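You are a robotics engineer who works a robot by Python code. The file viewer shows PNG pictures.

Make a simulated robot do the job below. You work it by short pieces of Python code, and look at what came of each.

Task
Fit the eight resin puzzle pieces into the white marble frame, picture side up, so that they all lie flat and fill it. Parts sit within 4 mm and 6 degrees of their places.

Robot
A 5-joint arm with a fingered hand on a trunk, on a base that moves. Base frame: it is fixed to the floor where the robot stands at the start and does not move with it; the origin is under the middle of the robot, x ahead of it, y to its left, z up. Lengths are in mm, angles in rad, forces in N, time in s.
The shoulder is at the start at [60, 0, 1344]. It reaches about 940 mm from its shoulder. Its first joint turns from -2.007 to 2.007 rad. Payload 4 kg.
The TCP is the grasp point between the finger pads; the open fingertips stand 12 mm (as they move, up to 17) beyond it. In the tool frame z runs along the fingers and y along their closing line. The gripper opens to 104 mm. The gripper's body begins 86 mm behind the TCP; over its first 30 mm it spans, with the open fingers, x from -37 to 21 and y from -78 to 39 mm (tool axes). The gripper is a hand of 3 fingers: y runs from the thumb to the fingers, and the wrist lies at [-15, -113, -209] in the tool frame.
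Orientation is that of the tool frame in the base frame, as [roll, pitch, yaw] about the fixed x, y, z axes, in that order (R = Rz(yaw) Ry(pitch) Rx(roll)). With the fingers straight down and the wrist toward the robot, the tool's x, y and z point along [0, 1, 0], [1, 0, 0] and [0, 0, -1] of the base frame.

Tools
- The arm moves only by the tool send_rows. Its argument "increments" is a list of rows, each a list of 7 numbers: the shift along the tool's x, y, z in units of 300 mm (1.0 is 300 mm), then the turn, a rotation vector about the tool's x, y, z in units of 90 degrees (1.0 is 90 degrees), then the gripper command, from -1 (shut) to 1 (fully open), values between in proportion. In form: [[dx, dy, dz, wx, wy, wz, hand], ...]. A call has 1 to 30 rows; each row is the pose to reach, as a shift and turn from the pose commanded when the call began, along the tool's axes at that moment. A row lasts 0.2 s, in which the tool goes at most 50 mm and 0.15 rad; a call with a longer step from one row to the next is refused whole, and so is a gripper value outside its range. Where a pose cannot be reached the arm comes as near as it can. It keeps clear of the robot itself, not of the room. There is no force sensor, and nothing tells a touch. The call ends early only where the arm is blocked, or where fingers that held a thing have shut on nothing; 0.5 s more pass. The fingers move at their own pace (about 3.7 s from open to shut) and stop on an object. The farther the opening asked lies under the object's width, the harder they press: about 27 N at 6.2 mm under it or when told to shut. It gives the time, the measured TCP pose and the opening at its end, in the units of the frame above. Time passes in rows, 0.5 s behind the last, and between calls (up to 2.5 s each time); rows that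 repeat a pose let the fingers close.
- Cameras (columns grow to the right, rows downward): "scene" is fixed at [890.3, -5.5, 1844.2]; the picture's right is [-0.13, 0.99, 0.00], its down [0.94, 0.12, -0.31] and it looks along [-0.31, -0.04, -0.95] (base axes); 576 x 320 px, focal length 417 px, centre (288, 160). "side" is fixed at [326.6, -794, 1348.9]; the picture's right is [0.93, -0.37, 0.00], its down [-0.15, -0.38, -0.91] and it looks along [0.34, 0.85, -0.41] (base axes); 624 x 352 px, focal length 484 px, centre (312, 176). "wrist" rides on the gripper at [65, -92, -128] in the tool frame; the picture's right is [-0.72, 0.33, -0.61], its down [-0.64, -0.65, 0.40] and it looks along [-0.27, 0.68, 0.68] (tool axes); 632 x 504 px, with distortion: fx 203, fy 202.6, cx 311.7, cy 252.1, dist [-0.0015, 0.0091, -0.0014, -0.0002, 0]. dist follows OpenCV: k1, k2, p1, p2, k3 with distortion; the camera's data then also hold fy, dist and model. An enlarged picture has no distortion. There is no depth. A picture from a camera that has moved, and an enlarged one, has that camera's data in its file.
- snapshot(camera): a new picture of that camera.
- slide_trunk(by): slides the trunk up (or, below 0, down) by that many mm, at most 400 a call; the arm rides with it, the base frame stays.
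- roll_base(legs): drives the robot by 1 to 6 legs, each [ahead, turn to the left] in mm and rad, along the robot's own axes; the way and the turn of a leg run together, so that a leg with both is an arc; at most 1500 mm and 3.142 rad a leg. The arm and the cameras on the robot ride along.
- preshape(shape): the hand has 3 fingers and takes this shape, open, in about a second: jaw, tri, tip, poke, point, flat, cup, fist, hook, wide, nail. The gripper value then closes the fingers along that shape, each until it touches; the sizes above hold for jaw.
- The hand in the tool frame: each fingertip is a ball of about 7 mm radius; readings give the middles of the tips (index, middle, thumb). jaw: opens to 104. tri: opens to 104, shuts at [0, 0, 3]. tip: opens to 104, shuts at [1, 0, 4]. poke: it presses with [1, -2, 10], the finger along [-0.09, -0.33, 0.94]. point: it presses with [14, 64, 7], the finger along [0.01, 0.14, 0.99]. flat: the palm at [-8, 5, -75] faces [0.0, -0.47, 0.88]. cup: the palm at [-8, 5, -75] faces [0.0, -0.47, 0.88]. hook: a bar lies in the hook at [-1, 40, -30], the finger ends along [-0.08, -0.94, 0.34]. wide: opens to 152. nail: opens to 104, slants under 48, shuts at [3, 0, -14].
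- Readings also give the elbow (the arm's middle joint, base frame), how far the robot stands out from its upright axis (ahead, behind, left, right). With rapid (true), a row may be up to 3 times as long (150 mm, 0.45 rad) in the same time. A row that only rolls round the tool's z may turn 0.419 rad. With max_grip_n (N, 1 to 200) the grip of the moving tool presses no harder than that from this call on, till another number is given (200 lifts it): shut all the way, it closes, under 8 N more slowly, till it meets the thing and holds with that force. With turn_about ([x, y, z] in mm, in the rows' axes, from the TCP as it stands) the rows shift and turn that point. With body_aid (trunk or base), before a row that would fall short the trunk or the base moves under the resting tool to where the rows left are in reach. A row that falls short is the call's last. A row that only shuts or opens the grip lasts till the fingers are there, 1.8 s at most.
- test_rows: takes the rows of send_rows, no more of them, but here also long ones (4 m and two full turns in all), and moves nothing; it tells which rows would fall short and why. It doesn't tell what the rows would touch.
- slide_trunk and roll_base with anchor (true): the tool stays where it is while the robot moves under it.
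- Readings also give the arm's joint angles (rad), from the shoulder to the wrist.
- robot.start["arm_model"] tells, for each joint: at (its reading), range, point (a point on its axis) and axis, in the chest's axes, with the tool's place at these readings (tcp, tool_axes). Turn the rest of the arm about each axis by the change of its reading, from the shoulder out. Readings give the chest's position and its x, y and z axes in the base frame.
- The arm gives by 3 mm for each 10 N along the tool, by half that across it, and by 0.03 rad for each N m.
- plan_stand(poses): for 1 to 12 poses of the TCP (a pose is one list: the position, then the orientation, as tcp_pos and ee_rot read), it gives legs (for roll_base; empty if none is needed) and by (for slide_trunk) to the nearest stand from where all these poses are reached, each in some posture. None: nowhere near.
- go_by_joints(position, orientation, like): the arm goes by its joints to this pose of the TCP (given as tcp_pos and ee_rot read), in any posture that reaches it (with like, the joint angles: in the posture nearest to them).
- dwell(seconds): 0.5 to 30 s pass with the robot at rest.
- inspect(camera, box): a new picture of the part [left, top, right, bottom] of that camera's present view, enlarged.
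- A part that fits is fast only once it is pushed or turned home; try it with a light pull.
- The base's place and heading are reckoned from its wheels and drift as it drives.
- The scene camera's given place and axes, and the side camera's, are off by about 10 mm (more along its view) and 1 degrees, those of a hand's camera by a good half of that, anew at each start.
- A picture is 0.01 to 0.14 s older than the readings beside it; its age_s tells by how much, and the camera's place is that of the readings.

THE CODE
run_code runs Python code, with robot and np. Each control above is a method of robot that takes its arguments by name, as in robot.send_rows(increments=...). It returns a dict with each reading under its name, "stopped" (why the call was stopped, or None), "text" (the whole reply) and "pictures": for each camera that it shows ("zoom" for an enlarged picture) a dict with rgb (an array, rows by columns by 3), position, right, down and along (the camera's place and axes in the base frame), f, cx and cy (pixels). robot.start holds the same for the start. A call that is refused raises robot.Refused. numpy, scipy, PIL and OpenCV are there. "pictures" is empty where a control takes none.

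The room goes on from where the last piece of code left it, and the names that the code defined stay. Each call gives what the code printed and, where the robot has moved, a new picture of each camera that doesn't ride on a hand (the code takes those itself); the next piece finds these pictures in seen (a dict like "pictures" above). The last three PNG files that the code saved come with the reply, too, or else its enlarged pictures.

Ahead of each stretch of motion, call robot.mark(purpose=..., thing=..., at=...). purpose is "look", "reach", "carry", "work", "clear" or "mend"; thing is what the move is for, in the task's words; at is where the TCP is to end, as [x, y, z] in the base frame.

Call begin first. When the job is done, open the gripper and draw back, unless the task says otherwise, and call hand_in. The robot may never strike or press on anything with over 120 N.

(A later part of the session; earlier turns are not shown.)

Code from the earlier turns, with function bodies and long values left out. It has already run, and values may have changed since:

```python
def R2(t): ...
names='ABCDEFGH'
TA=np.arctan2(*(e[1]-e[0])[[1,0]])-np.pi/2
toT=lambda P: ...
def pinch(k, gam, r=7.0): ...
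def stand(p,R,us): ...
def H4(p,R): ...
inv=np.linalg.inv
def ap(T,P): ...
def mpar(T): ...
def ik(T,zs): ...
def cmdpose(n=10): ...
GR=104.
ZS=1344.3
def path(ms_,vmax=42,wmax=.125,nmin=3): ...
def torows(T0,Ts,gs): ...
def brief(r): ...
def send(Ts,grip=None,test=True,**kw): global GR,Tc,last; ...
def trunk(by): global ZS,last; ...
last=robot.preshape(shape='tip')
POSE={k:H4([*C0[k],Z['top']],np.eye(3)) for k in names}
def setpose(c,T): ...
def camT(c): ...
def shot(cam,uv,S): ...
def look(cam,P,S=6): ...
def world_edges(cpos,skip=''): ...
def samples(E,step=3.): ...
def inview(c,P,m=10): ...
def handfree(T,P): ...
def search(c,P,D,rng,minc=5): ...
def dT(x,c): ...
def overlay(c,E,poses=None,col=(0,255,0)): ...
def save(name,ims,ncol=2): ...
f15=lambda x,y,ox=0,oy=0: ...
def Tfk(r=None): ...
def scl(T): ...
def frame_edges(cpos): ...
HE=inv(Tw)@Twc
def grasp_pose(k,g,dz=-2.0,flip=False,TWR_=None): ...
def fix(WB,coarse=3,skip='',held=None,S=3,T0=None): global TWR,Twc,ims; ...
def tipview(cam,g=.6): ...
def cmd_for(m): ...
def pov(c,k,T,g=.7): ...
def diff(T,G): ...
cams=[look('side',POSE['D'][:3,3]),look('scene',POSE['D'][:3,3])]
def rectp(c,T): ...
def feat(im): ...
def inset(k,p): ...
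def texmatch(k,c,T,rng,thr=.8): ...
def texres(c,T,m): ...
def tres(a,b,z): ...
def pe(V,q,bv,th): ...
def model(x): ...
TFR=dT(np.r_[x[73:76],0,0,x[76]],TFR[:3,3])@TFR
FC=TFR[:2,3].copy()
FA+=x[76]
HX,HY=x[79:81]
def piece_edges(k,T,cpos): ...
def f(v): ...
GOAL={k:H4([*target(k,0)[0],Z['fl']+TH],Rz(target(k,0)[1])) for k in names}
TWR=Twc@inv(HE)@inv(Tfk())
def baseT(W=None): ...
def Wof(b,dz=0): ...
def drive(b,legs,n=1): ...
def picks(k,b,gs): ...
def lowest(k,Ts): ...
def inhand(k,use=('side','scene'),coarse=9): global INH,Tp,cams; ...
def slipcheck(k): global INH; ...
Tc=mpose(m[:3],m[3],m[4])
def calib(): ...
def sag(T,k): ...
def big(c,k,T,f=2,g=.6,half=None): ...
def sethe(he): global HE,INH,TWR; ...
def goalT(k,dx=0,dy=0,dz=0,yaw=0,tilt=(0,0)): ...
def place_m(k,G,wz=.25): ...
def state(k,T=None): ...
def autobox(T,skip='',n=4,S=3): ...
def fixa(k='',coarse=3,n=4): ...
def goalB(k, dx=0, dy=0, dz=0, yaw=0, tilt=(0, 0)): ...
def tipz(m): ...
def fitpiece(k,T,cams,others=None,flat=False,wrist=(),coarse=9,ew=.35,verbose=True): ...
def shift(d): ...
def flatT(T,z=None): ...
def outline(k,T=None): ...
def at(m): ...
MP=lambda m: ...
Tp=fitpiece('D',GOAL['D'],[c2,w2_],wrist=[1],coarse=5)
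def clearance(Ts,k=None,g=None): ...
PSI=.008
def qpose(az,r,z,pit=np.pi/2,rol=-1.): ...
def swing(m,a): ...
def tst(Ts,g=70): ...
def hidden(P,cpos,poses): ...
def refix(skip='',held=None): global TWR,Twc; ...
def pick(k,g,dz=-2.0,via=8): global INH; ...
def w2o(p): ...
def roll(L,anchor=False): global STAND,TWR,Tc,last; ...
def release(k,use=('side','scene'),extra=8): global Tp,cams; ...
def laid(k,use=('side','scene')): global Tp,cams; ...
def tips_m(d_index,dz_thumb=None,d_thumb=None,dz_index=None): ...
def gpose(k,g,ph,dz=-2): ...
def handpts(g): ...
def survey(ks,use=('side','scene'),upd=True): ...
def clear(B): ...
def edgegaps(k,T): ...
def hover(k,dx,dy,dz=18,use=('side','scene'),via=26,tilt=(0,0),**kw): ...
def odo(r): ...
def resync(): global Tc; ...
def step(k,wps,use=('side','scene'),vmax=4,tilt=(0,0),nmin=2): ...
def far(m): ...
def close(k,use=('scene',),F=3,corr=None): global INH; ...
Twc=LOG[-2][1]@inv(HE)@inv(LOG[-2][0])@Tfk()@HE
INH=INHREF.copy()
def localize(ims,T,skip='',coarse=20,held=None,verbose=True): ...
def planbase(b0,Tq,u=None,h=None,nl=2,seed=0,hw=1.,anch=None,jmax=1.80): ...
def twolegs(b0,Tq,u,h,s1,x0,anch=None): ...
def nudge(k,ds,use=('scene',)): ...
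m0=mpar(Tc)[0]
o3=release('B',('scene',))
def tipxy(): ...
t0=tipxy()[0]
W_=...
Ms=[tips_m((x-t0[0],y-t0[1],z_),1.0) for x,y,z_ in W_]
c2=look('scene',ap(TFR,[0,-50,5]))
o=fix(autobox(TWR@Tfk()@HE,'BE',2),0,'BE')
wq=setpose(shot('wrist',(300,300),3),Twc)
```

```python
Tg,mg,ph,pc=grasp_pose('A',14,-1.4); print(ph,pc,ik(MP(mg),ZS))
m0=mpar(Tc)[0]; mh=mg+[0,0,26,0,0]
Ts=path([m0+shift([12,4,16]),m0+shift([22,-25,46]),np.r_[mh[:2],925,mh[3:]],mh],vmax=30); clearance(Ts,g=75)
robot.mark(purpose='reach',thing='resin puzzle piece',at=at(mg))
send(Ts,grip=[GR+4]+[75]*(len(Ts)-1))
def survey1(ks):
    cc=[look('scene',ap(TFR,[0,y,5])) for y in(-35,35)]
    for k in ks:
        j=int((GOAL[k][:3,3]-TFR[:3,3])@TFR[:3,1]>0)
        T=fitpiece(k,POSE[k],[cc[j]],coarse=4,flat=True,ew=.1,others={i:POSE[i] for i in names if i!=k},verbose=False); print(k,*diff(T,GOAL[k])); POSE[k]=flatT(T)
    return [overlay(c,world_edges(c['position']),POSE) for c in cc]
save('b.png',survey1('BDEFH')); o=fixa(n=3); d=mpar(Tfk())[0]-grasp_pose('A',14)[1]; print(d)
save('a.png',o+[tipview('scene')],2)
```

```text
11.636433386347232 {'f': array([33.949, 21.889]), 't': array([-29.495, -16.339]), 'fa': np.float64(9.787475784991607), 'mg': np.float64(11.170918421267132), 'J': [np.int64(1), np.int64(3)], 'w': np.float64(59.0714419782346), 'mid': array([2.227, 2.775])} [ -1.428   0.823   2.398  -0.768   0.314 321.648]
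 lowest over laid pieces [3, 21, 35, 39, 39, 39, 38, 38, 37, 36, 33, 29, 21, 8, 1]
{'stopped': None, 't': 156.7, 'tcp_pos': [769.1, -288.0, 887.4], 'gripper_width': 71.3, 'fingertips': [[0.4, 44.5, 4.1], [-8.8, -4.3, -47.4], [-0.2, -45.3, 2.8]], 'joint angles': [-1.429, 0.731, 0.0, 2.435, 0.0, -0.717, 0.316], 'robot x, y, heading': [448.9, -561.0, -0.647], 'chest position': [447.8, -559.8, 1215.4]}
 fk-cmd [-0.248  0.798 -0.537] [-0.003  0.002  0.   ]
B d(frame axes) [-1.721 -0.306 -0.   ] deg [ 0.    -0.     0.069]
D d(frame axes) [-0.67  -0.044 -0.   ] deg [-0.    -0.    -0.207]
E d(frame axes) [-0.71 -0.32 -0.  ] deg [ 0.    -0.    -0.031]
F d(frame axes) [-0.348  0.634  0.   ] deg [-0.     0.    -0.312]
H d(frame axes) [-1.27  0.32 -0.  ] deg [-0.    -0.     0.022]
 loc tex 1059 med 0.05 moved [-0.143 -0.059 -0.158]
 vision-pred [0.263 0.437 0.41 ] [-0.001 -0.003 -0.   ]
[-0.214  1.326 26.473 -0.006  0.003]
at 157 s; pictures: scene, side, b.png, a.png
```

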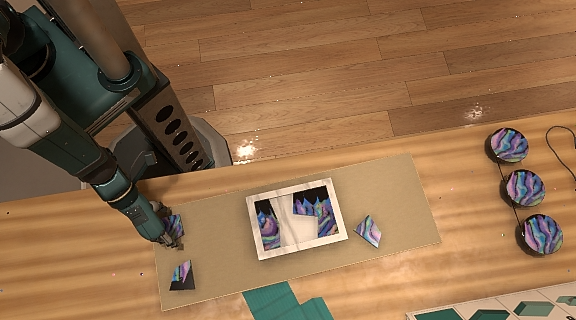

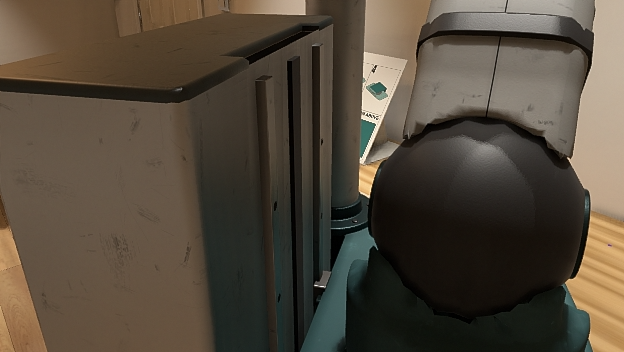

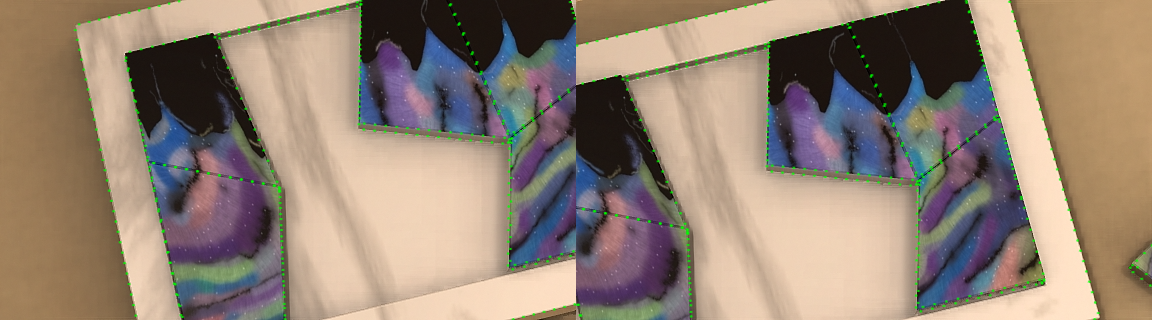

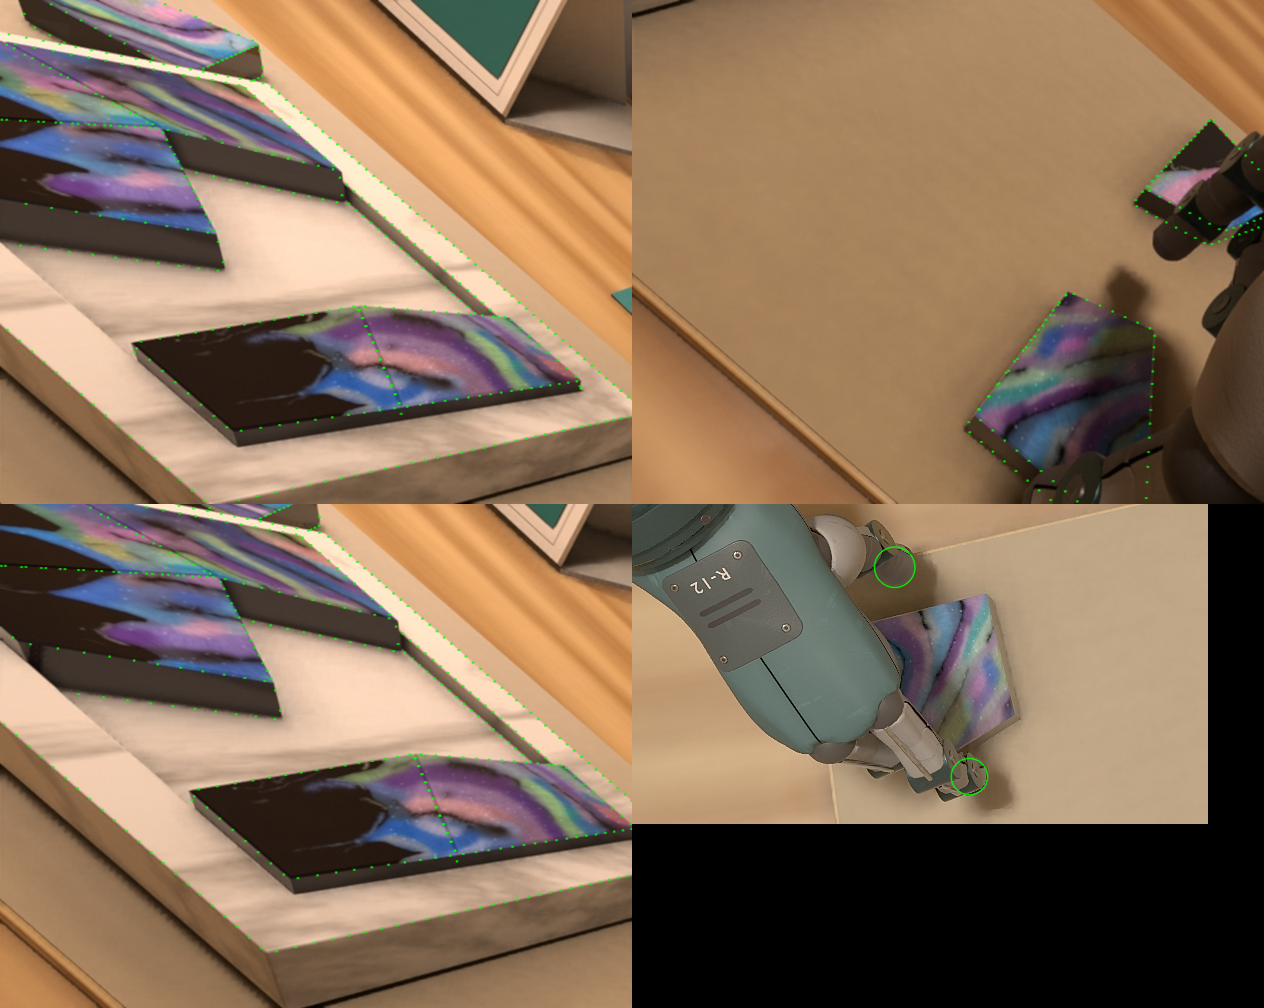

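```python
o,err=pick('A',14,dz=-1.4)
if np.linalg.norm(err)<3: o=close('A',('scene',),corr=-err*.9 if abs(err[2])>.45 or np.linalg.norm(err)>1.6 else None)
save('a.png',o,2)
b0=baseT(); Tq=GOAL['A']@inv(INH); print(b0,np.round(stand(Tq[:3,3],Tq[:3,:3],-410)))
for u,h,nl in[(-410,-75,2),(-405,-90,2),(-415,None,1)]:
    try:
        Lb,b1=planbase(b0,Tq,u=u,h=h,nl=nl); picks('C',b1,[184,188,192,8]); picks('G',b1,[228])
    except Exception as e: print(e)
```

```text
phi 11.4 w 59.1 fa 9.8
{'stopped': None, 't': 157.9, 'tcp_pos': [768.3, -290.6, 861.7], 'gripper_width': 66.2, 'fingertips': [[0.0, 40.8, 4.8], [-8.8, -4.3, -47.4], [0.7, -41.9, 3.0]], 'joint angles': [-1.428, 0.822, 0.0, 2.4, 0.0, -0.759, 0.312], 'robot x, y, heading': [448.9, -561.0, -0.647], 'chest position': [447.8, -559.9, 1215.4]}
 fk-cmd [-0.386 -1.074 -1.613] [ 0.004 -0.     0.001]
 loc tex 701 med 0.05 moved [-0.214  0.014 -0.098]
 vision-pred [0.68  0.148 0.58 ] [ 0.002 -0.001 -0.001]
 err(tool) [-0.885 -1.137  0.305] dz -0.48311599115618264 tips in piece [[37.9, 23.5, -2.8], [-33.1, -18.8, -1.2]]
{'stopped': None, 't': 159.2, 'tcp_pos': [768.8, -289.1, 862.3], 'gripper_width': 56.0, 'fingertips': [[-0.1, 33.1, 4.5], [-9.1, -4.1, -51.5], [-0.1, -36.9, 3.6]], 'joint angles': [-1.428, 0.82, 0.0, 2.396, 0.0, -0.756, 0.312], 'robot x, y, heading': [448.9, -561.0, -0.647], 'chest position': [447.8, -559.9, 1215.4]}
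 fk-cmd [ 0.233  0.019 -1.068] [0.001 0.001 0.002]
 loc tex 410 med 0.05 moved [-0.405 -0.199  0.021]
 vision-pred [-1.1   -0.969 -0.504] [-0.004  0.005 -0.001]
 fit A edges [69, 96] tex [54, 69] med [0.32, 0.17] sd [0.04 0.02 0.07] [0.29 0.2  0.08]
 slip(tool) [-0.293 -0.242 -0.049] [ 0.175 -0.284  0.161]
 tips in piece [[31.9, 20.6, -2.1], [-27.9, -15.8, -1.4]] [-5.095 -5.819]
d(frame axes) [-0.186 -0.335 -0.01 ] deg [-0.316  0.15  -0.123]
[-412.021 -465.461   -0.937] [  9. 326. -75.   0.]
legs [[-68.443, -0.949], [-391.603, 0.571]] -> base [-411.  -14.] -75.3 clear [28. 56. 80.] q [ -1.47   0.77   2.34  -0.65   0.33 339.63]
  C 184 ph -24.5 fa 18.6 mg 14.9 w 56.6 T [ -0.89   1.5    0.6    1.81   2.5  685.14] place [-14. 260.  84.   0.]
  C 188 ph -29.7 fa 14.4 mg 12.2 w 56.3 T [ -0.88   1.65   0.32   1.98   2.39 697.1 ] place [-15. 251.  92.   0.]
  C 192 ph -35.7 fa 19.4 mg 9.6 w 56.5 T [ -0.87   1.71   0.21   2.09   2.28 712.33] place [-15. 240.  99.   0.]
  C 8 ph -26.1 fa 14.4 mg 12.2 w 56.3 B [ -0.93   0.91   2.05  -0.59  -0.68 425.04] place [-12. 523.  42.   1.]
  G 228 ph -16.3 fa 13.8 mg 11.7 w 57.8 T [ -1.8    1.33   0.92   1.59   2.69 654.61] place [ -2. 322.  -3.   0.]
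legs [[-8.19, -0.671], [-444.01, 0.033]] -> base [-405.  -14.] -90.2 clear [45. 89. 75.] q [ -1.73   0.78   2.31  -0.62   0.33 348.77]
  C 184 ph -23.8 fa 18.6 mg 14.9 w 56.6 T [ -1.16   1.56   0.48   1.86   2.51 691.89] place [-14. 259.  79.   0.]
  C 188 ph -28.9 fa 14.4 mg 12.2 w 56.3 T [ -1.15   1.7    0.21   2.03   2.41 703.41] place [-14. 251.  86.   0.]
  C 192 ph -34.7 fa 19.4 mg 9.6 w 56.5 T [ -1.14   1.71   0.21   2.08   2.29 718.03] place [-15. 240.  94.   0.]
  C 8 ph -25.6 fa 14.4 mg 12.2 w 56.3 B [ -1.2    0.91   2.02  -0.56  -0.67 433.56] place [-11. 521.  39.   1.]
  G 228 ph -16.7 fa 13.8 mg 11.7 w 57.8 T [ -2.05   1.37   0.84   1.64   2.68 664.3 ] place [ -3. 321.   1.   0.]
legs [[-456.863, -0.704]] -> base [-536.  -36.] -94.0 clear [103. 157. 112.] q [ -1.8    0.91   1.85  -0.29   0.33 477.63]
  C 184 ph -16.9 fa 18.6 mg 14.9 w 56.6 T [ -1.35   1.65   0.21   1.98   2.68 796.94] place [ -7. 260.  24.   0.]
  C 188 ph -21.0 fa 14.4 mg 12.2 w 56.3 T [ -1.34   1.66   0.21   2.01   2.58 804.39] place [ -7. 254.  30.   0.]
  C 192 ph -25.6 fa 19.4 mg 9.6 w 56.5 T [ -1.33   1.66   0.21   2.04   2.48 813.92] place [ -7. 246.  36.   0.]
  C 8 ph -19.8 fa 14.4 mg 12.2 w 56.3 B [ -1.36   1.07   1.52  -0.18  -0.53 554.66] place [ -6. 507.   7.   1.]
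  G 228 ph -20.5 fa 13.8 mg 11.7 w 57.8 T [ -2.05   1.66   0.21   2.     2.59 798.71] place [ -7. 319.  36.   0.]
at 159 s; pictures: scene, side, a.png
```

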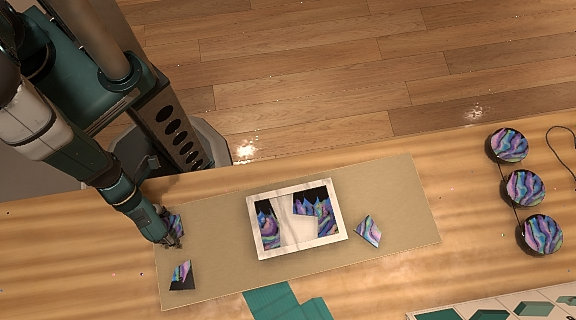

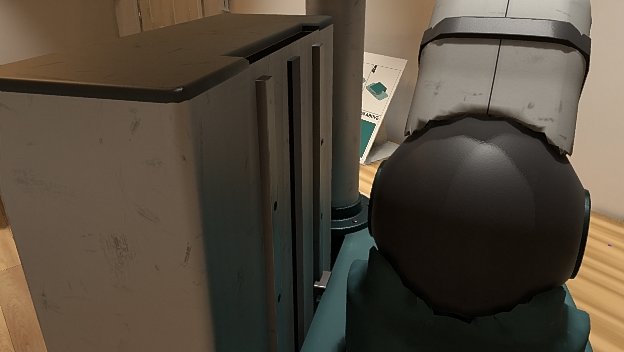

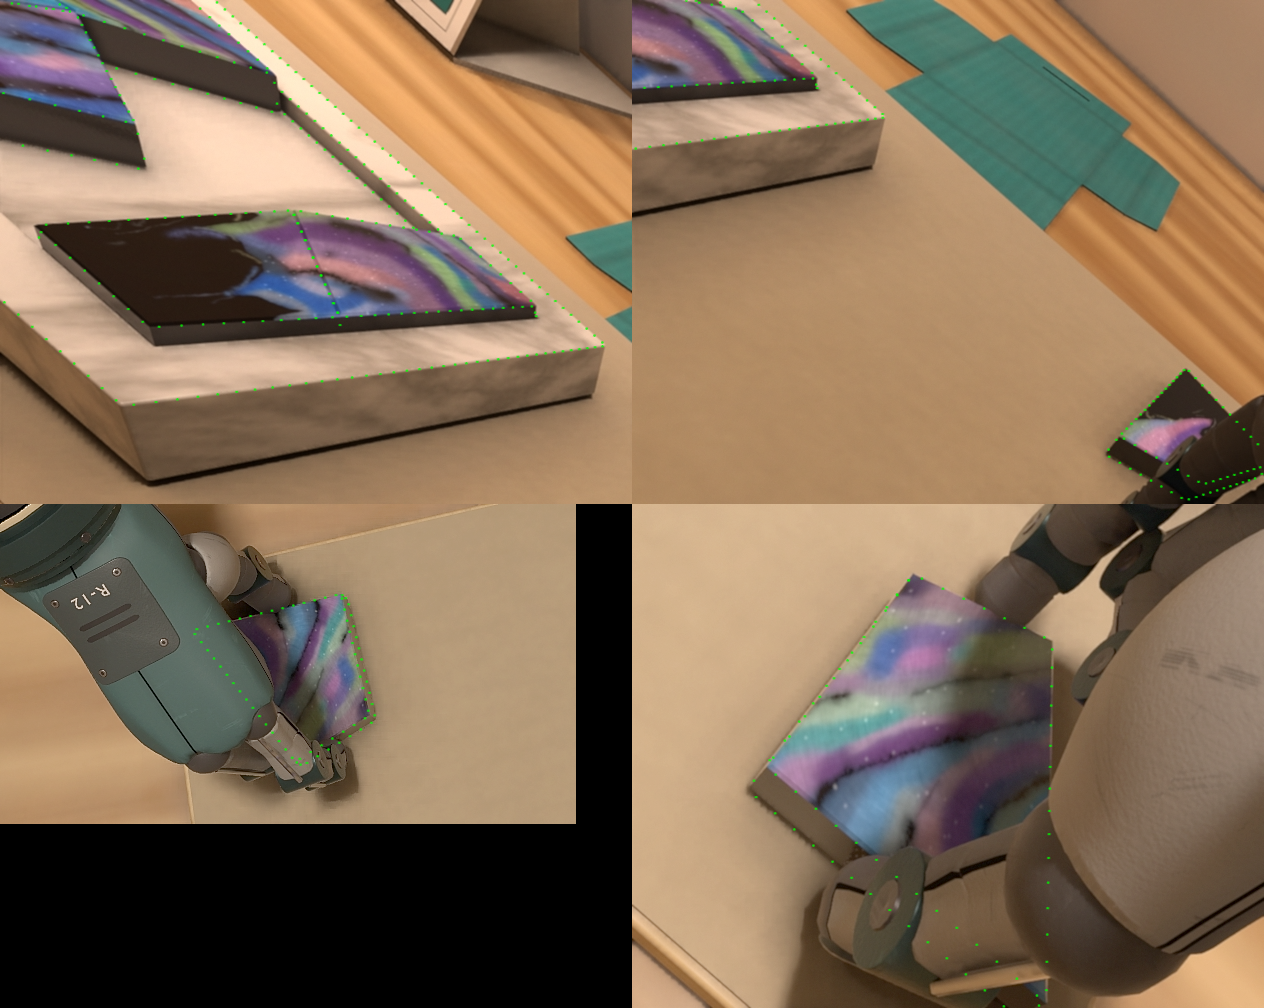

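```python
REFC=setpose(cams[-1],HE); INHREF=INH.copy(); m0=mpar(Tc)[0]
Lb,b1=twolegs(b0,Tq,-426,-82,-390,[-1,-70,.5]); mf=mpar(inv(Wof(b1))@Tq)[0]
m1=mf.copy(); m1[2]=m0[2]+58; m1=swing(m1,-.04)
print([toT(ap(Wof(b),m1[:3])).round() for b in [b0,*drive(b0,Lb,3)]])
robot.mark(purpose='carry',thing='resin puzzle piece',at=w2o(Tq[:3,3]))
Ts=path([m0+[0,0,20,0,0],m0+[0,0,52,0,0],m1],vmax=22); clearance(Ts,'A'); send(Ts); c=slipcheck('A'); sl=np.linalg.norm(INH[:3,3]-INHREF[:3,3]); INH=INHREF.copy()
if sl<1.2 and clear(drive(b0,Lb,10)).min()>28:
    roll(Lb)
    o=fixa('A',coarse=28,n=3); o2=inhand('A',('scene',),coarse=5); save('a.png',o+o2,3); print(baseT())
    m=place_m('A',goalB('A',-1,-3,18))
else: save('a.png',[REFC['rgb'],c['rgb']])
```

```text
legs [[-390.0, -1.117], [-82.631, 0.623]] res 0.0 -> base [-426.  -16.] -82.0 clear [ 63.  61. 107.] q [ -1.59   0.78   2.27  -0.59   0.33 359.95]
[array([ -17., -229.]), array([ -14., -273.]), array([ -27., -314.]), array([ -54., -348.]), array([  -0., -238.]), array([  30., -119.]), array([34.,  4.])]
 lowest over laid pieces [-21, -8, 11, 22, 26, 29, 30, 30]
{'stopped': None, 't': 161.2, 'tcp_pos': [758.4, -221.5, 920.1], 'gripper_width': 55.5, 'fingertips': [[-0.1, 33.1, 4.5], [-9.2, -4.3, -52.6], [-0.1, -36.9, 3.6]], 'joint angles': [-1.55, 0.641, 0.0, 2.321, 0.0, -0.492, 0.328], 'robot x, y, heading': [448.9, -561.0, -0.647], 'chest position': [447.9, -559.9, 1215.4]}
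 fk-cmd [-0.041 -0.983 -0.428] [ 0.003 -0.001 -0.   ]
 n 105 0.15 slip(tool) [-0.37   0.155  0.876] [ 0.513 -0.978  0.163]
 tips in piece [[31.7, 20.7, -0.8], [-28.1, -15.7, -0.7]]
{'stopped': None, 't': 166.2, 'tcp_pos': [728.7, 28.6, 920.7], 'gripper_width': 55.5, 'fingertips': [[-0.1, 33.1, 4.5], [-9.2, -4.3, -52.6], [-0.1, -36.9, 3.6]], 'joint angles': [-1.548, 0.642, 0.0, 2.321, 0.0, -0.492, 0.33], 'robot x, y, heading': [293.0, -132.5, -1.123], 'chest position': [296.3, -129.9, 1214.6]}
 planned [-425.242  -16.396   -1.431] odometry [-434.028  -10.109   -1.411]
 coarse [2. 0. 0.] 0.0
 coarse [ 0. -1.  0.] 0.0
 localize n 692 med 0.52 inl 0.71
 loc tex 618 med 0.12 moved [-0.308 -0.141  0.217]
 vision-pred [-1.946  0.89  -0.01 ] [-0.001  0.002  0.002]
 fit A edges [49, 95] tex [17, 111] med [0.22, 0.08] sd [0.06 0.02 0.1 ] [0.28 0.18 0.07]
 slip(tool) [-0.219 -0.264  0.054] [ 0.18   0.289 -0.133]
 tips in piece [[32.1, 20.8, -1.9], [-27.8, -15.4, -1.4]] [-5.377 -5.599]
[-435.557   -9.791   -1.409]
 plan d(frame axes) [-1.017 -2.89  18.003] deg [-0.517 -0.082 -0.008] q [ -1.55   0.73   2.28  -0.54   0.3  358.43]
at 166 s; pictures: scene, side, a.png
```

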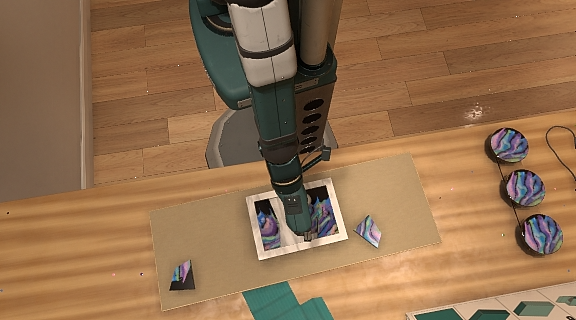

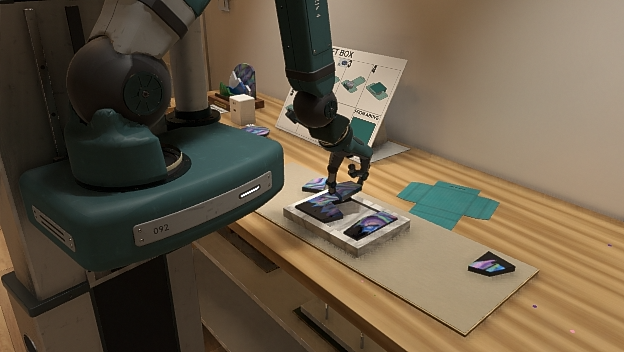

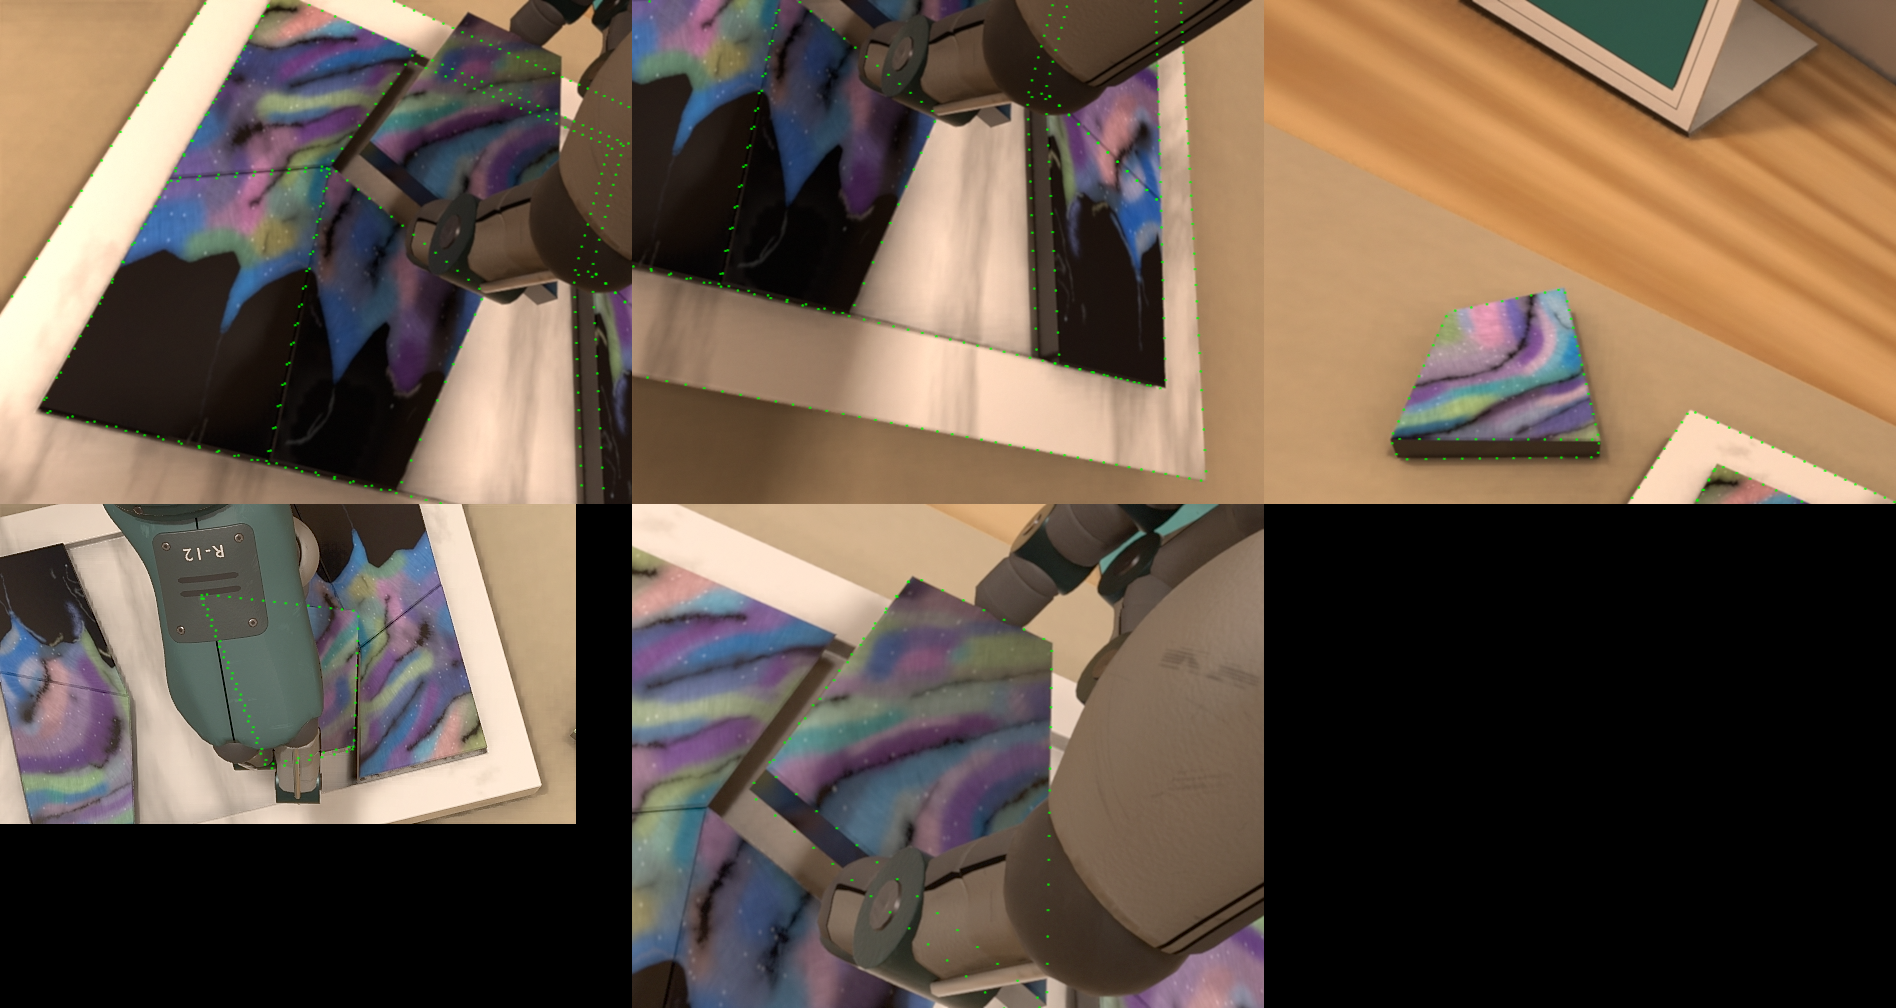

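```python
hover('A',-.7,-1.5,18,via=12,tilt=(0,4),vmax=14)
```

```text
plan d(frame axes) [ 0.122 -1.356 18.005] deg [-0.673  3.893 -0.004] q [ -1.55   0.72   2.24  -0.42   0.31 370.88]
 lowest over laid pieces [26, 17, 8, 4]
{'stopped': None, 't': 167.3, 'tcp_pos': [735.2, 31.2, 896.7], 'gripper_width': 55.5, 'fingertips': [[-0.1, 33.1, 4.5], [-9.2, -4.3, -52.6], [-0.1, -36.9, 3.6]], 'joint angles': [-1.55, 0.714, 0.0, 2.236, 0.0, -0.417, 0.307], 'robot x, y, heading': [293.0, -132.5, -1.123], 'chest position': [296.4, -130.2, 1214.6]}
 fk-cmd [ 0.259 -1.066 -0.298] [ 0.005 -0.002  0.001]
 loc tex 454 med 0.13 moved [-0.116 -0.017  0.068]
 vision-pred [ 0.024 -0.499 -0.602] [-0.001  0.001 -0.002]
d(frame axes) [ 0.047 -1.274 17.972] deg [-0.758  4.044  0.036]
 fit A edges [83, 55, 99] tex [117, 9, 111] med [0.27, 0.08] sd [0.02 0.02 0.01] [0.05 0.05 0.05]
 slip(tool) [ 0.028 -0.031 -0.054] [-0.056 -0.153 -0.023]
 tips in piece [[32.1, 20.8, -2.0], [-27.8, -15.4, -1.4]] [-5.404 -5.567]
 now d(frame axes) [ 0.023 -1.252 18.031] deg [-0.919  4.012  0.053]
 corners(BL,TL,TR,BR) [[-0.8, -1.5, 18.8], [-0.9, -1.4, 15.5], [-0.9, -1.4, 16.1], [-0.7, -1.5, 21.1]]
 tips xy [[65.0, 14.0], [-3.9, 25.7]] tip bottoms over floor [18.6 22.8]
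{'L:H': [2.7, 2.9], 'T:wall': [1.6, 1.6], 'B:F': [1.6, 1.1]}
at 167 s; pictures: scene, side, a.png
```

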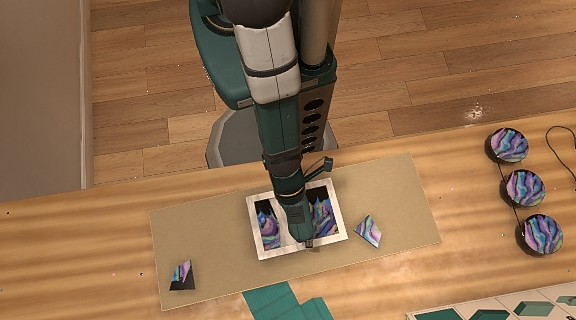

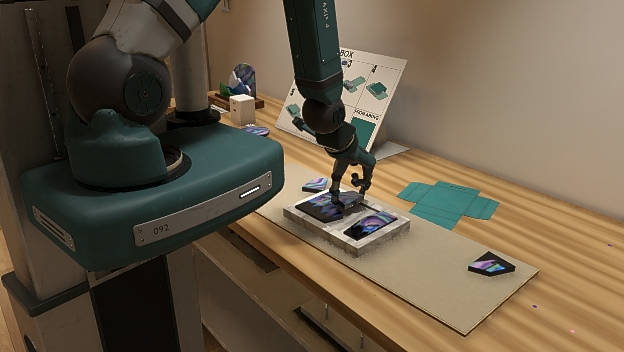

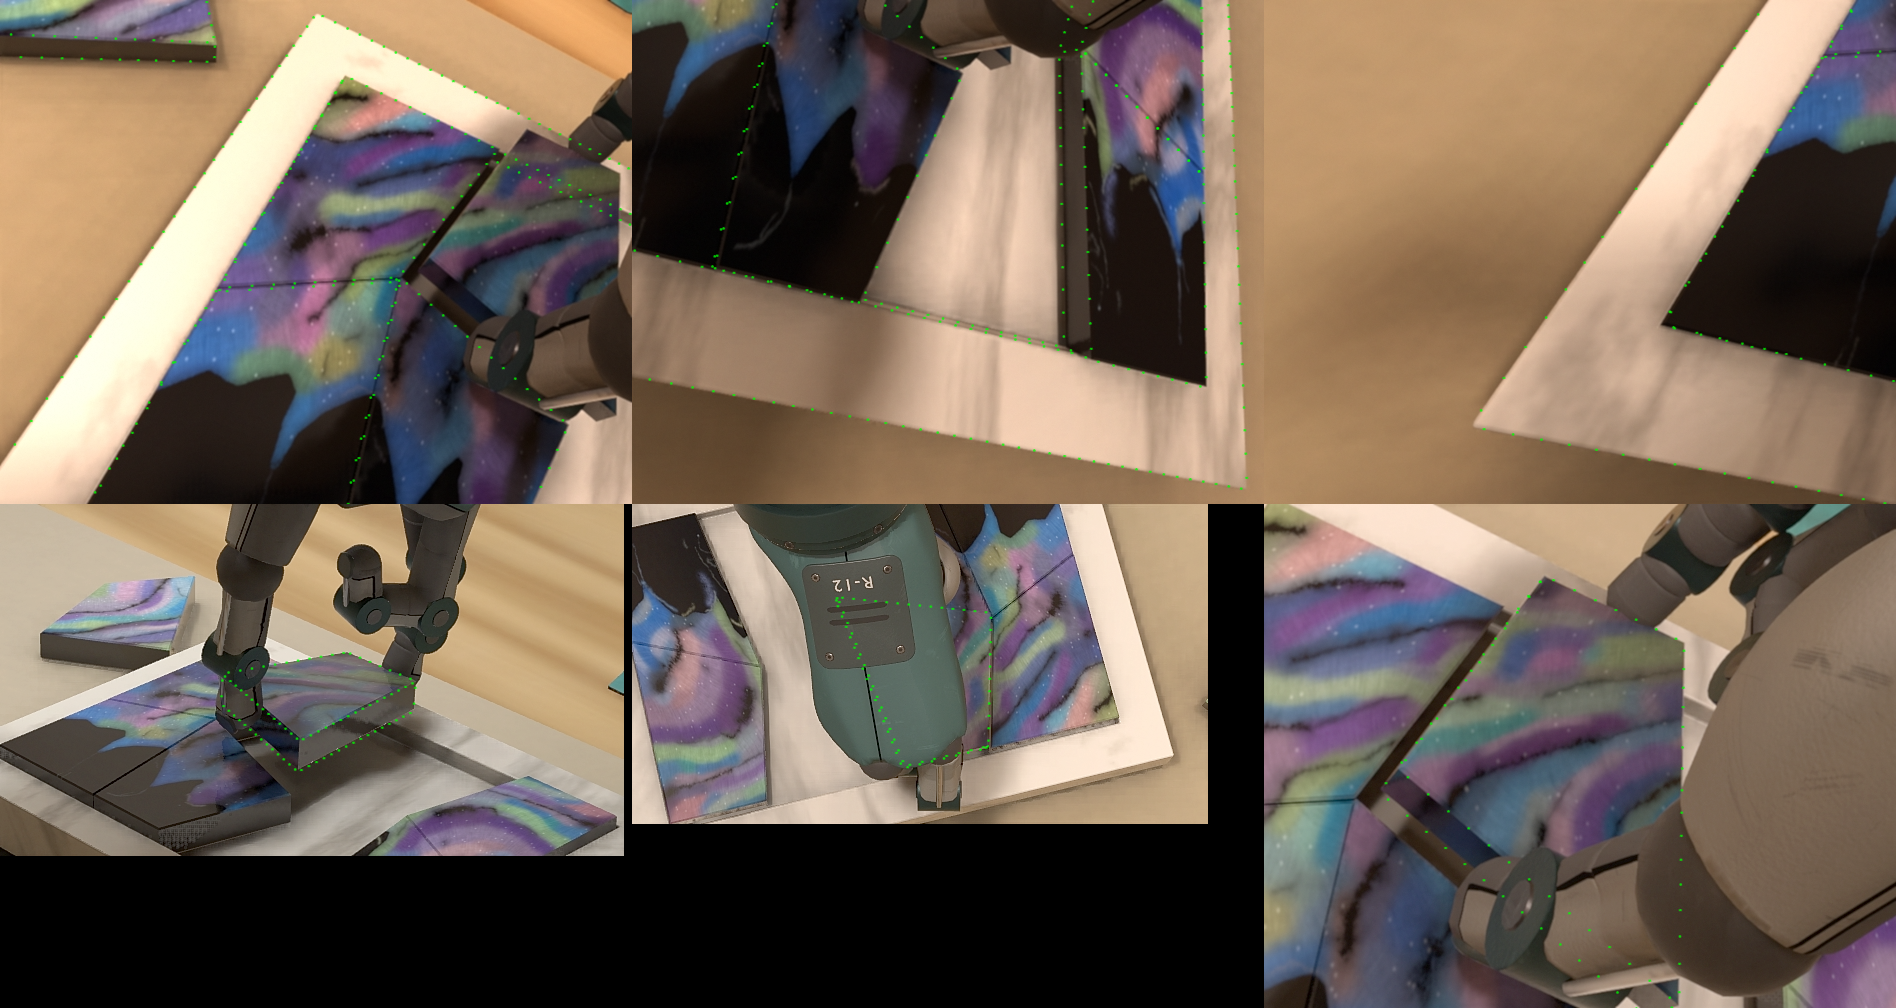

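```python
nudge('A',[(.1,0,-2.5),(.1,0,-7),(.1,.2,-10.1),(.5,1.6,-10.2),(.8,3.0,-10.2)],use=('side',))
```

```text
{'stopped': None, 't': 168.5, 'tcp_pos': [736.0, 33.8, 885.5], 'gripper_width': 55.5, 'fingertips': [[-0.1, 33.1, 4.5], [-9.2, -4.3, -52.6], [-0.1, -36.9, 3.6]], 'joint angles': [-1.555, 0.749, 0.0, 2.218, 0.0, -0.435, 0.312], 'robot x, y, heading': [293.0, -132.5, -1.123], 'chest position': [296.4, -130.2, 1214.6]}
 fk-cmd [ 0.735  0.204 -0.549] [0.004 0.002 0.006]
 loc tex 413 med 0.12 moved [-0.063 -0.033  0.071]
 vision-pred [-0.547 -0.727  0.08 ] [-0.001  0.002 -0.   ]
d(frame axes) [1.357 0.911 7.664] deg [-0.751  4.094  0.096]
 fit A edges [86, 90] tex [117, 111] med [0.33, 0.08] sd [0.02 0.02 0.01] [0.05 0.05 0.06]
 slip(tool) [-0.214 -0.046 -0.046] [-0.062 -0.566  0.129]
 tips in piece [[32.0, 21.1, -2.0], [-27.8, -15.3, -1.4]] [-5.501 -5.551]
 now d(frame axes) [1.275 0.703 7.675] deg [-1.319  4.155 -0.026]
 corners(BL,TL,TR,BR) [[0.4, 0.4, 8.2], [0.3, 0.4, 5.0], [0.3, 0.4, 5.7], [0.5, 0.5, 11.0]]
 tips xy [[66.3, 16.2], [-2.5, 27.9]] tip bottoms over floor [ 8.2 12.5]
{'L:H': [0.6, 0.8], 'T:wall': [0.4, 0.4], 'B:F': [2.1, 1.7]}
at 168 s; pictures: scene, side, a.png
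```

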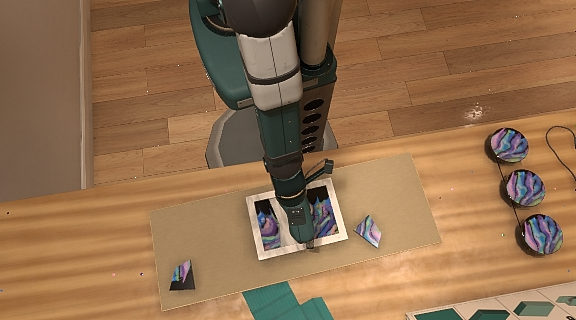

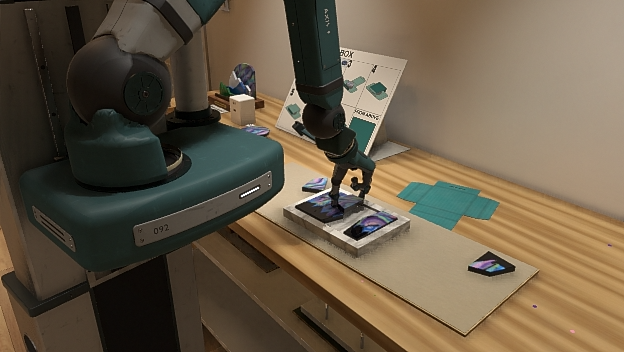

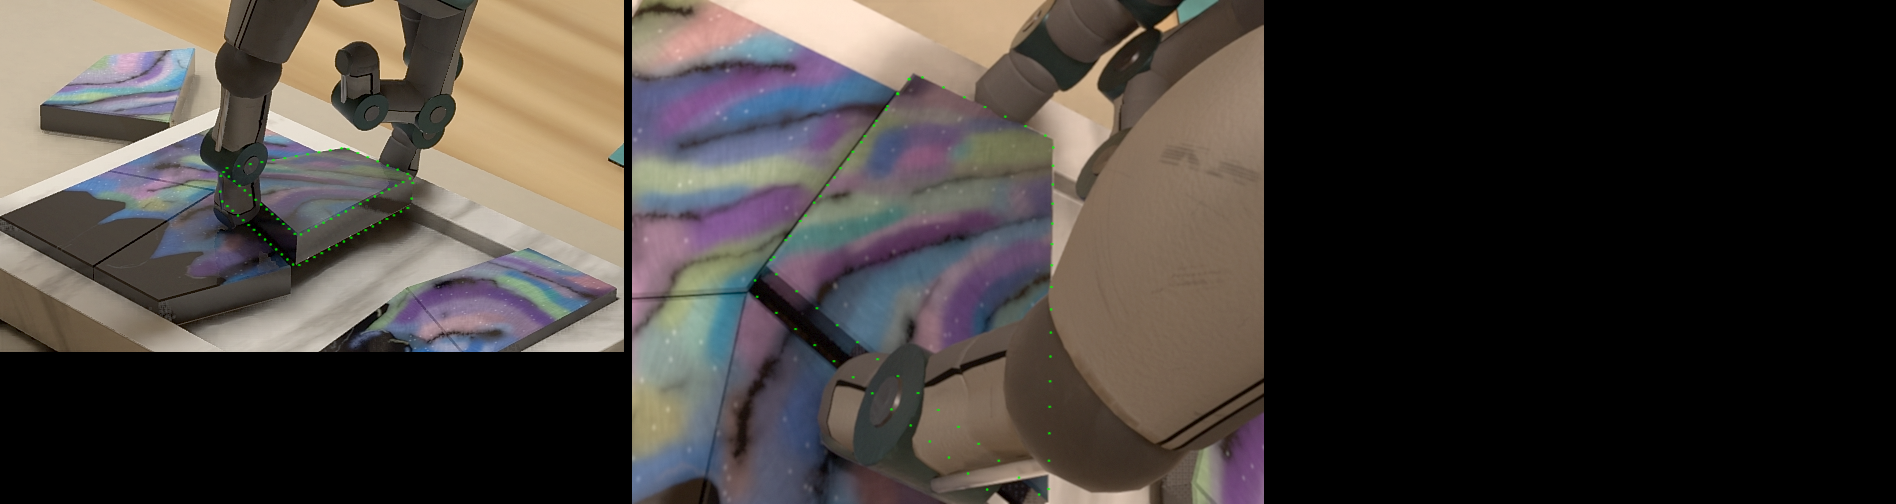

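```python
state('A'); print(edgegaps('A',Twc@inv(HE)@INH)); brief(last)
o=release('A'); print(edgegaps('A',Tp)); save('a.png',o,3)
```

```text
now d(frame axes) [1.275 0.703 7.675] deg [-1.319  4.155 -0.026]
 corners(BL,TL,TR,BR) [[0.4, 0.4, 8.2], [0.3, 0.4, 5.0], [0.3, 0.4, 5.7], [0.5, 0.5, 11.0]]
 tips xy [[66.3, 16.2], [-2.5, 27.9]] tip bottoms over floor [ 8.2 12.5]
{'L:H': [0.6, 0.8], 'T:wall': [0.4, 0.4], 'B:F': [2.1, 1.7]}
{'stopped': None, 't': 168.5, 'tcp_pos': [736.0, 33.8, 885.5], 'gripper_width': 55.5, 'fingertips': [[-0.1, 33.1, 4.5], [-9.2, -4.3, -52.6], [-0.1, -36.9, 3.6]], 'joint angles': [-1.555, 0.749, 0.0, 2.218, 0.0, -0.435, 0.312], 'robot x, y, heading': [293.0, -132.5, -1.123], 'chest position': [296.4, -130.2, 1214.6]}
{'stopped': None, 't': 169.7, 'tcp_pos': [736.0, 34.1, 885.8], 'gripper_width': 66.2, 'fingertips': [[-0.5, 40.1, 3.8], [-8.7, -4.5, -47.9], [0.3, -41.3, 2.9]], 'joint angles': [-1.555, 0.747, 0.0, 2.218, 0.0, -0.435, 0.312], 'robot x, y, heading': [293.0, -132.5, -1.123], 'chest position': [296.3, -130.2, 1214.6]}
 fk-cmd [0.745 0.861 0.388] [0.002 0.002 0.006]
 loc tex 400 med 0.12 moved [-0.085 -0.025  0.071]
 vision-pred [-0.6   -0.055 -0.592] [-0.     0.001  0.   ]
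 fit A edges [76, 43, 88] tex [127, 7, 109] med [0.23, 0.07] sd [0.02 0.02 0.01] [0.05 0.05 0.05]
 now d(frame axes) [ 0.377 -0.023 -0.037] deg [0.036 0.025 0.128]
 corners(BL,TL,TR,BR) [[0.3, -0.1, -0.0], [0.3, 0.1, -0.0], [0.4, 0.1, -0.1], [0.4, -0.1, -0.0]]
 tips xy [[73.2, 14.7], [-6.7, 29.1]] tip bottoms over floor [ 8.7 13.8]
 tip gaps [6.066 1.292]
{'L:H': [1.1, 1.1], 'T:wall': [0.4, 0.3], 'B:F': [2.2, 1.7]}
at 170 s; pictures: scene, side, a.png
```

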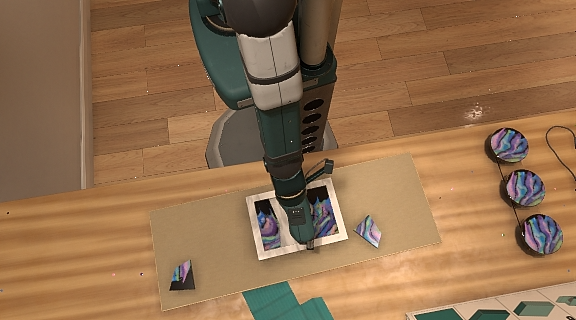

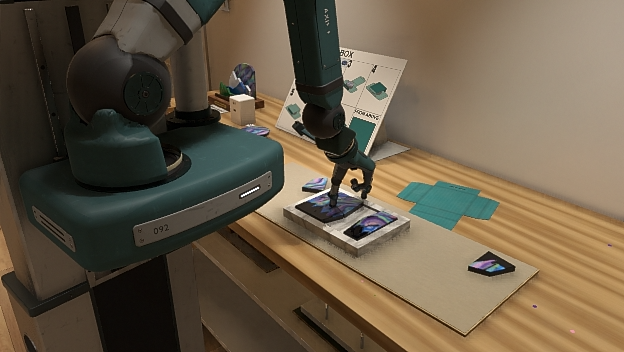

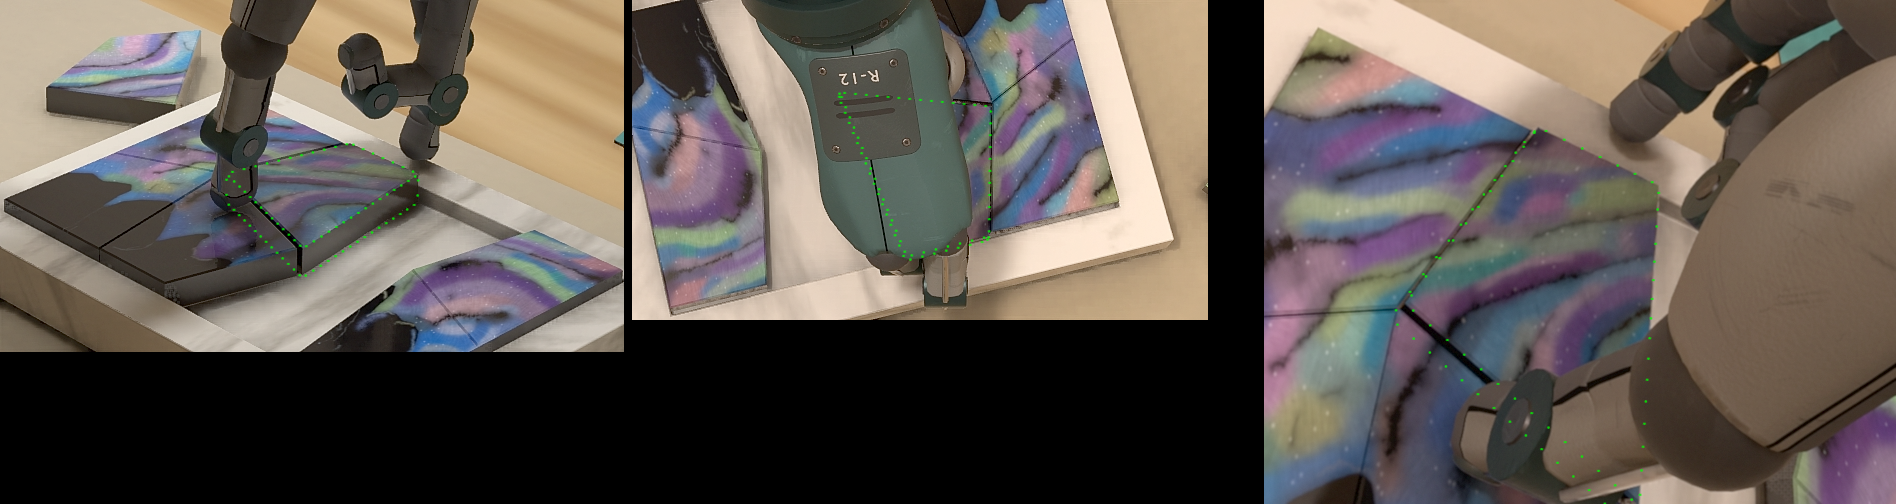

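```python
POSE['A']=flatT(POSE['A'])
for k in 'DFCEHAGB': print(k, outline(k,POSE[k] if k not in 'CG' else GOAL[k]).round(1).tolist())
print(HX,HY)
for k in 'CG': print(k,edgegaps(k,GOAL[k]))
from scipy.optimize import minimize
def bestgap(k):
    f=lambda x:-min(min(v) for v in edgegaps(k,goalT(k,*x[:2],0,x[2])).values())
    b=min(((f([x,y,0]),x,y) for x in np.arange(-3,3,.1) for y in np.arange(-3,3,.1))); print(k,b,edgegaps(k,goalT(k,b[1],b[2])))
bestgap('G'); bestgap('C')
print(tipxy())
```

```text
D [[-60.1, 89.9], [-9.3, 89.9], [7.9, 52.1], [-60.2, 40.7]]
F [[-60.0, 40.3], [9.0, 51.7], [-10.8, -5.1], [-60.1, 7.6]]
C [[-59.7, 5.6], [-10.4, -6.9], [7.4, -40.5], [-59.6, -52.3]]
E [[-60.4, -53.9], [6.5, -42.0], [-15.0, -90.1], [-60.5, -90.1]]
H [[-8.4, 89.8], [58.4, 90.2], [58.0, 38.8], [9.0, 52.4]]
A [[10.5, 50.9], [60.1, 37.1], [60.2, 3.8], [-8.9, -6.3]]
G [[-8.8, -7.2], [59.4, 2.4], [59.9, -50.4], [8.6, -40.3]]
B [[6.7, -41.9], [58.0, -51.7], [58.1, -90.1], [-14.9, -90.2]]
60.470101695754344 90.61420369503678
C {'L:F': [1.8, 1.6], 'R:E': [1.4, 1.4], 'B:wall': [0.8, 0.8]}
G {'L:A': [0.9, 1.2], 'T:wall': [1.1, 0.5], 'R:B': [1.6, 2.0]}
G (-1.1, np.float64(-1.2999999999999985), np.float64(-0.2999999999999976)) {'L:A': [1.1, 1.4], 'T:wall': [2.4, 1.8], 'R:B': [1.1, 1.4]}
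C (-1.4, np.float64(0.6000000000000032), np.float64(0.10000000000000275)) {'L:F': [1.5, 1.4], 'R:E': [1.4, 1.4], 'B:wall': [1.4, 1.4]}
[[73.223 14.734]
 [-6.677 29.074]]
at 170 s; pictures: none, as the robot has not moved
```

```python
b0=baseT(); print(b0,mpar(Tc)[0])
for g in (184,188,192):
  for ph in (-9,-11,-14):
    Tg=gpose('C',g,ph); Tq=GOAL['C']@inv(POSE['C'])@Tg
    pc=pinch('C',np.radians(g)+TA,7.5)
    print(g,ph,'fa %.1f mg %.1f w %.1f'%(pc['fa'],pc['mg'],pc['w']),'pick',np.round(stand(Tg[:3,3],Tg[:3,:3],-410),1),'place',np.round(stand(Tq[:3,3],Tq[:3,:3],-425),1))
print(PSI,TA,FA)
print(POSE['C'],GOAL['C'])
```

```text
[-437.151   -9.685   -1.411] [ 41.374 468.078 885.702   0.956   0.308]
184 -9 fa 18.6 mg 14.9 w 56.6 pick [  -7.6  621.7 -211.5    1. ] place [  2.5 280.3 -47.5   0. ]
184 -11 fa 18.6 mg 14.9 w 56.6 pick [ -10.1  626.4 -191.7    1. ] place [  0.1 278.2 -28.3   0. ]
184 -14 fa 18.6 mg 14.9 w 56.6 pick [ -13.6  635.4 -162.6    1. ] place [ -3.5 276.1  -0.4   0. ]
188 -9 fa 14.4 mg 12.2 w 56.3 pick [  -3.6  618.5 -246.9    1. ] place [  6.5 282.2 -75.3   0. ]
188 -11 fa 14.4 mg 12.2 w 56.3 pick [  -6.1  621.8 -227.5    1. ] place [  4.1 278.8 -55.9   0. ]
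188 -14 fa 14.4 mg 12.2 w 56.3 pick [  -9.6  628.7 -199.     1. ] place [  0.5 274.7 -28.    0. ]
192 -9 fa 19.4 mg 9.6 w 56.5 pick [   0.4  617.8 -282.     1. ] place [  10.5  286.2 -103.5    0. ]
192 -11 fa 19.4 mg 9.6 w 56.5 pick [  -2.1  619.7 -262.7    1. ] place [  8.1 281.3 -83.8   0. ]
192 -14 fa 19.4 mg 9.6 w 56.5 pick [  -5.6  624.6 -234.6    1. ] place [  4.5 275.2 -55.7   0. ]
0.008 0.2979349203831858 0.3640105109320433
[[   1.       0.       0.     870.992]
 [   0.       1.       0.    -244.667]
 [   0.       0.       1.     858.508]
 [   0.       0.       0.       1.   ]] [[ -0.984   0.176   0.    677.687]
 [ -0.176  -0.984  -0.    -37.783]
 [ -0.      0.      1.    874.527]
 [  0.      0.      0.      1.   ]]
at 170 s; pictures: none, as the robot has not moved
```

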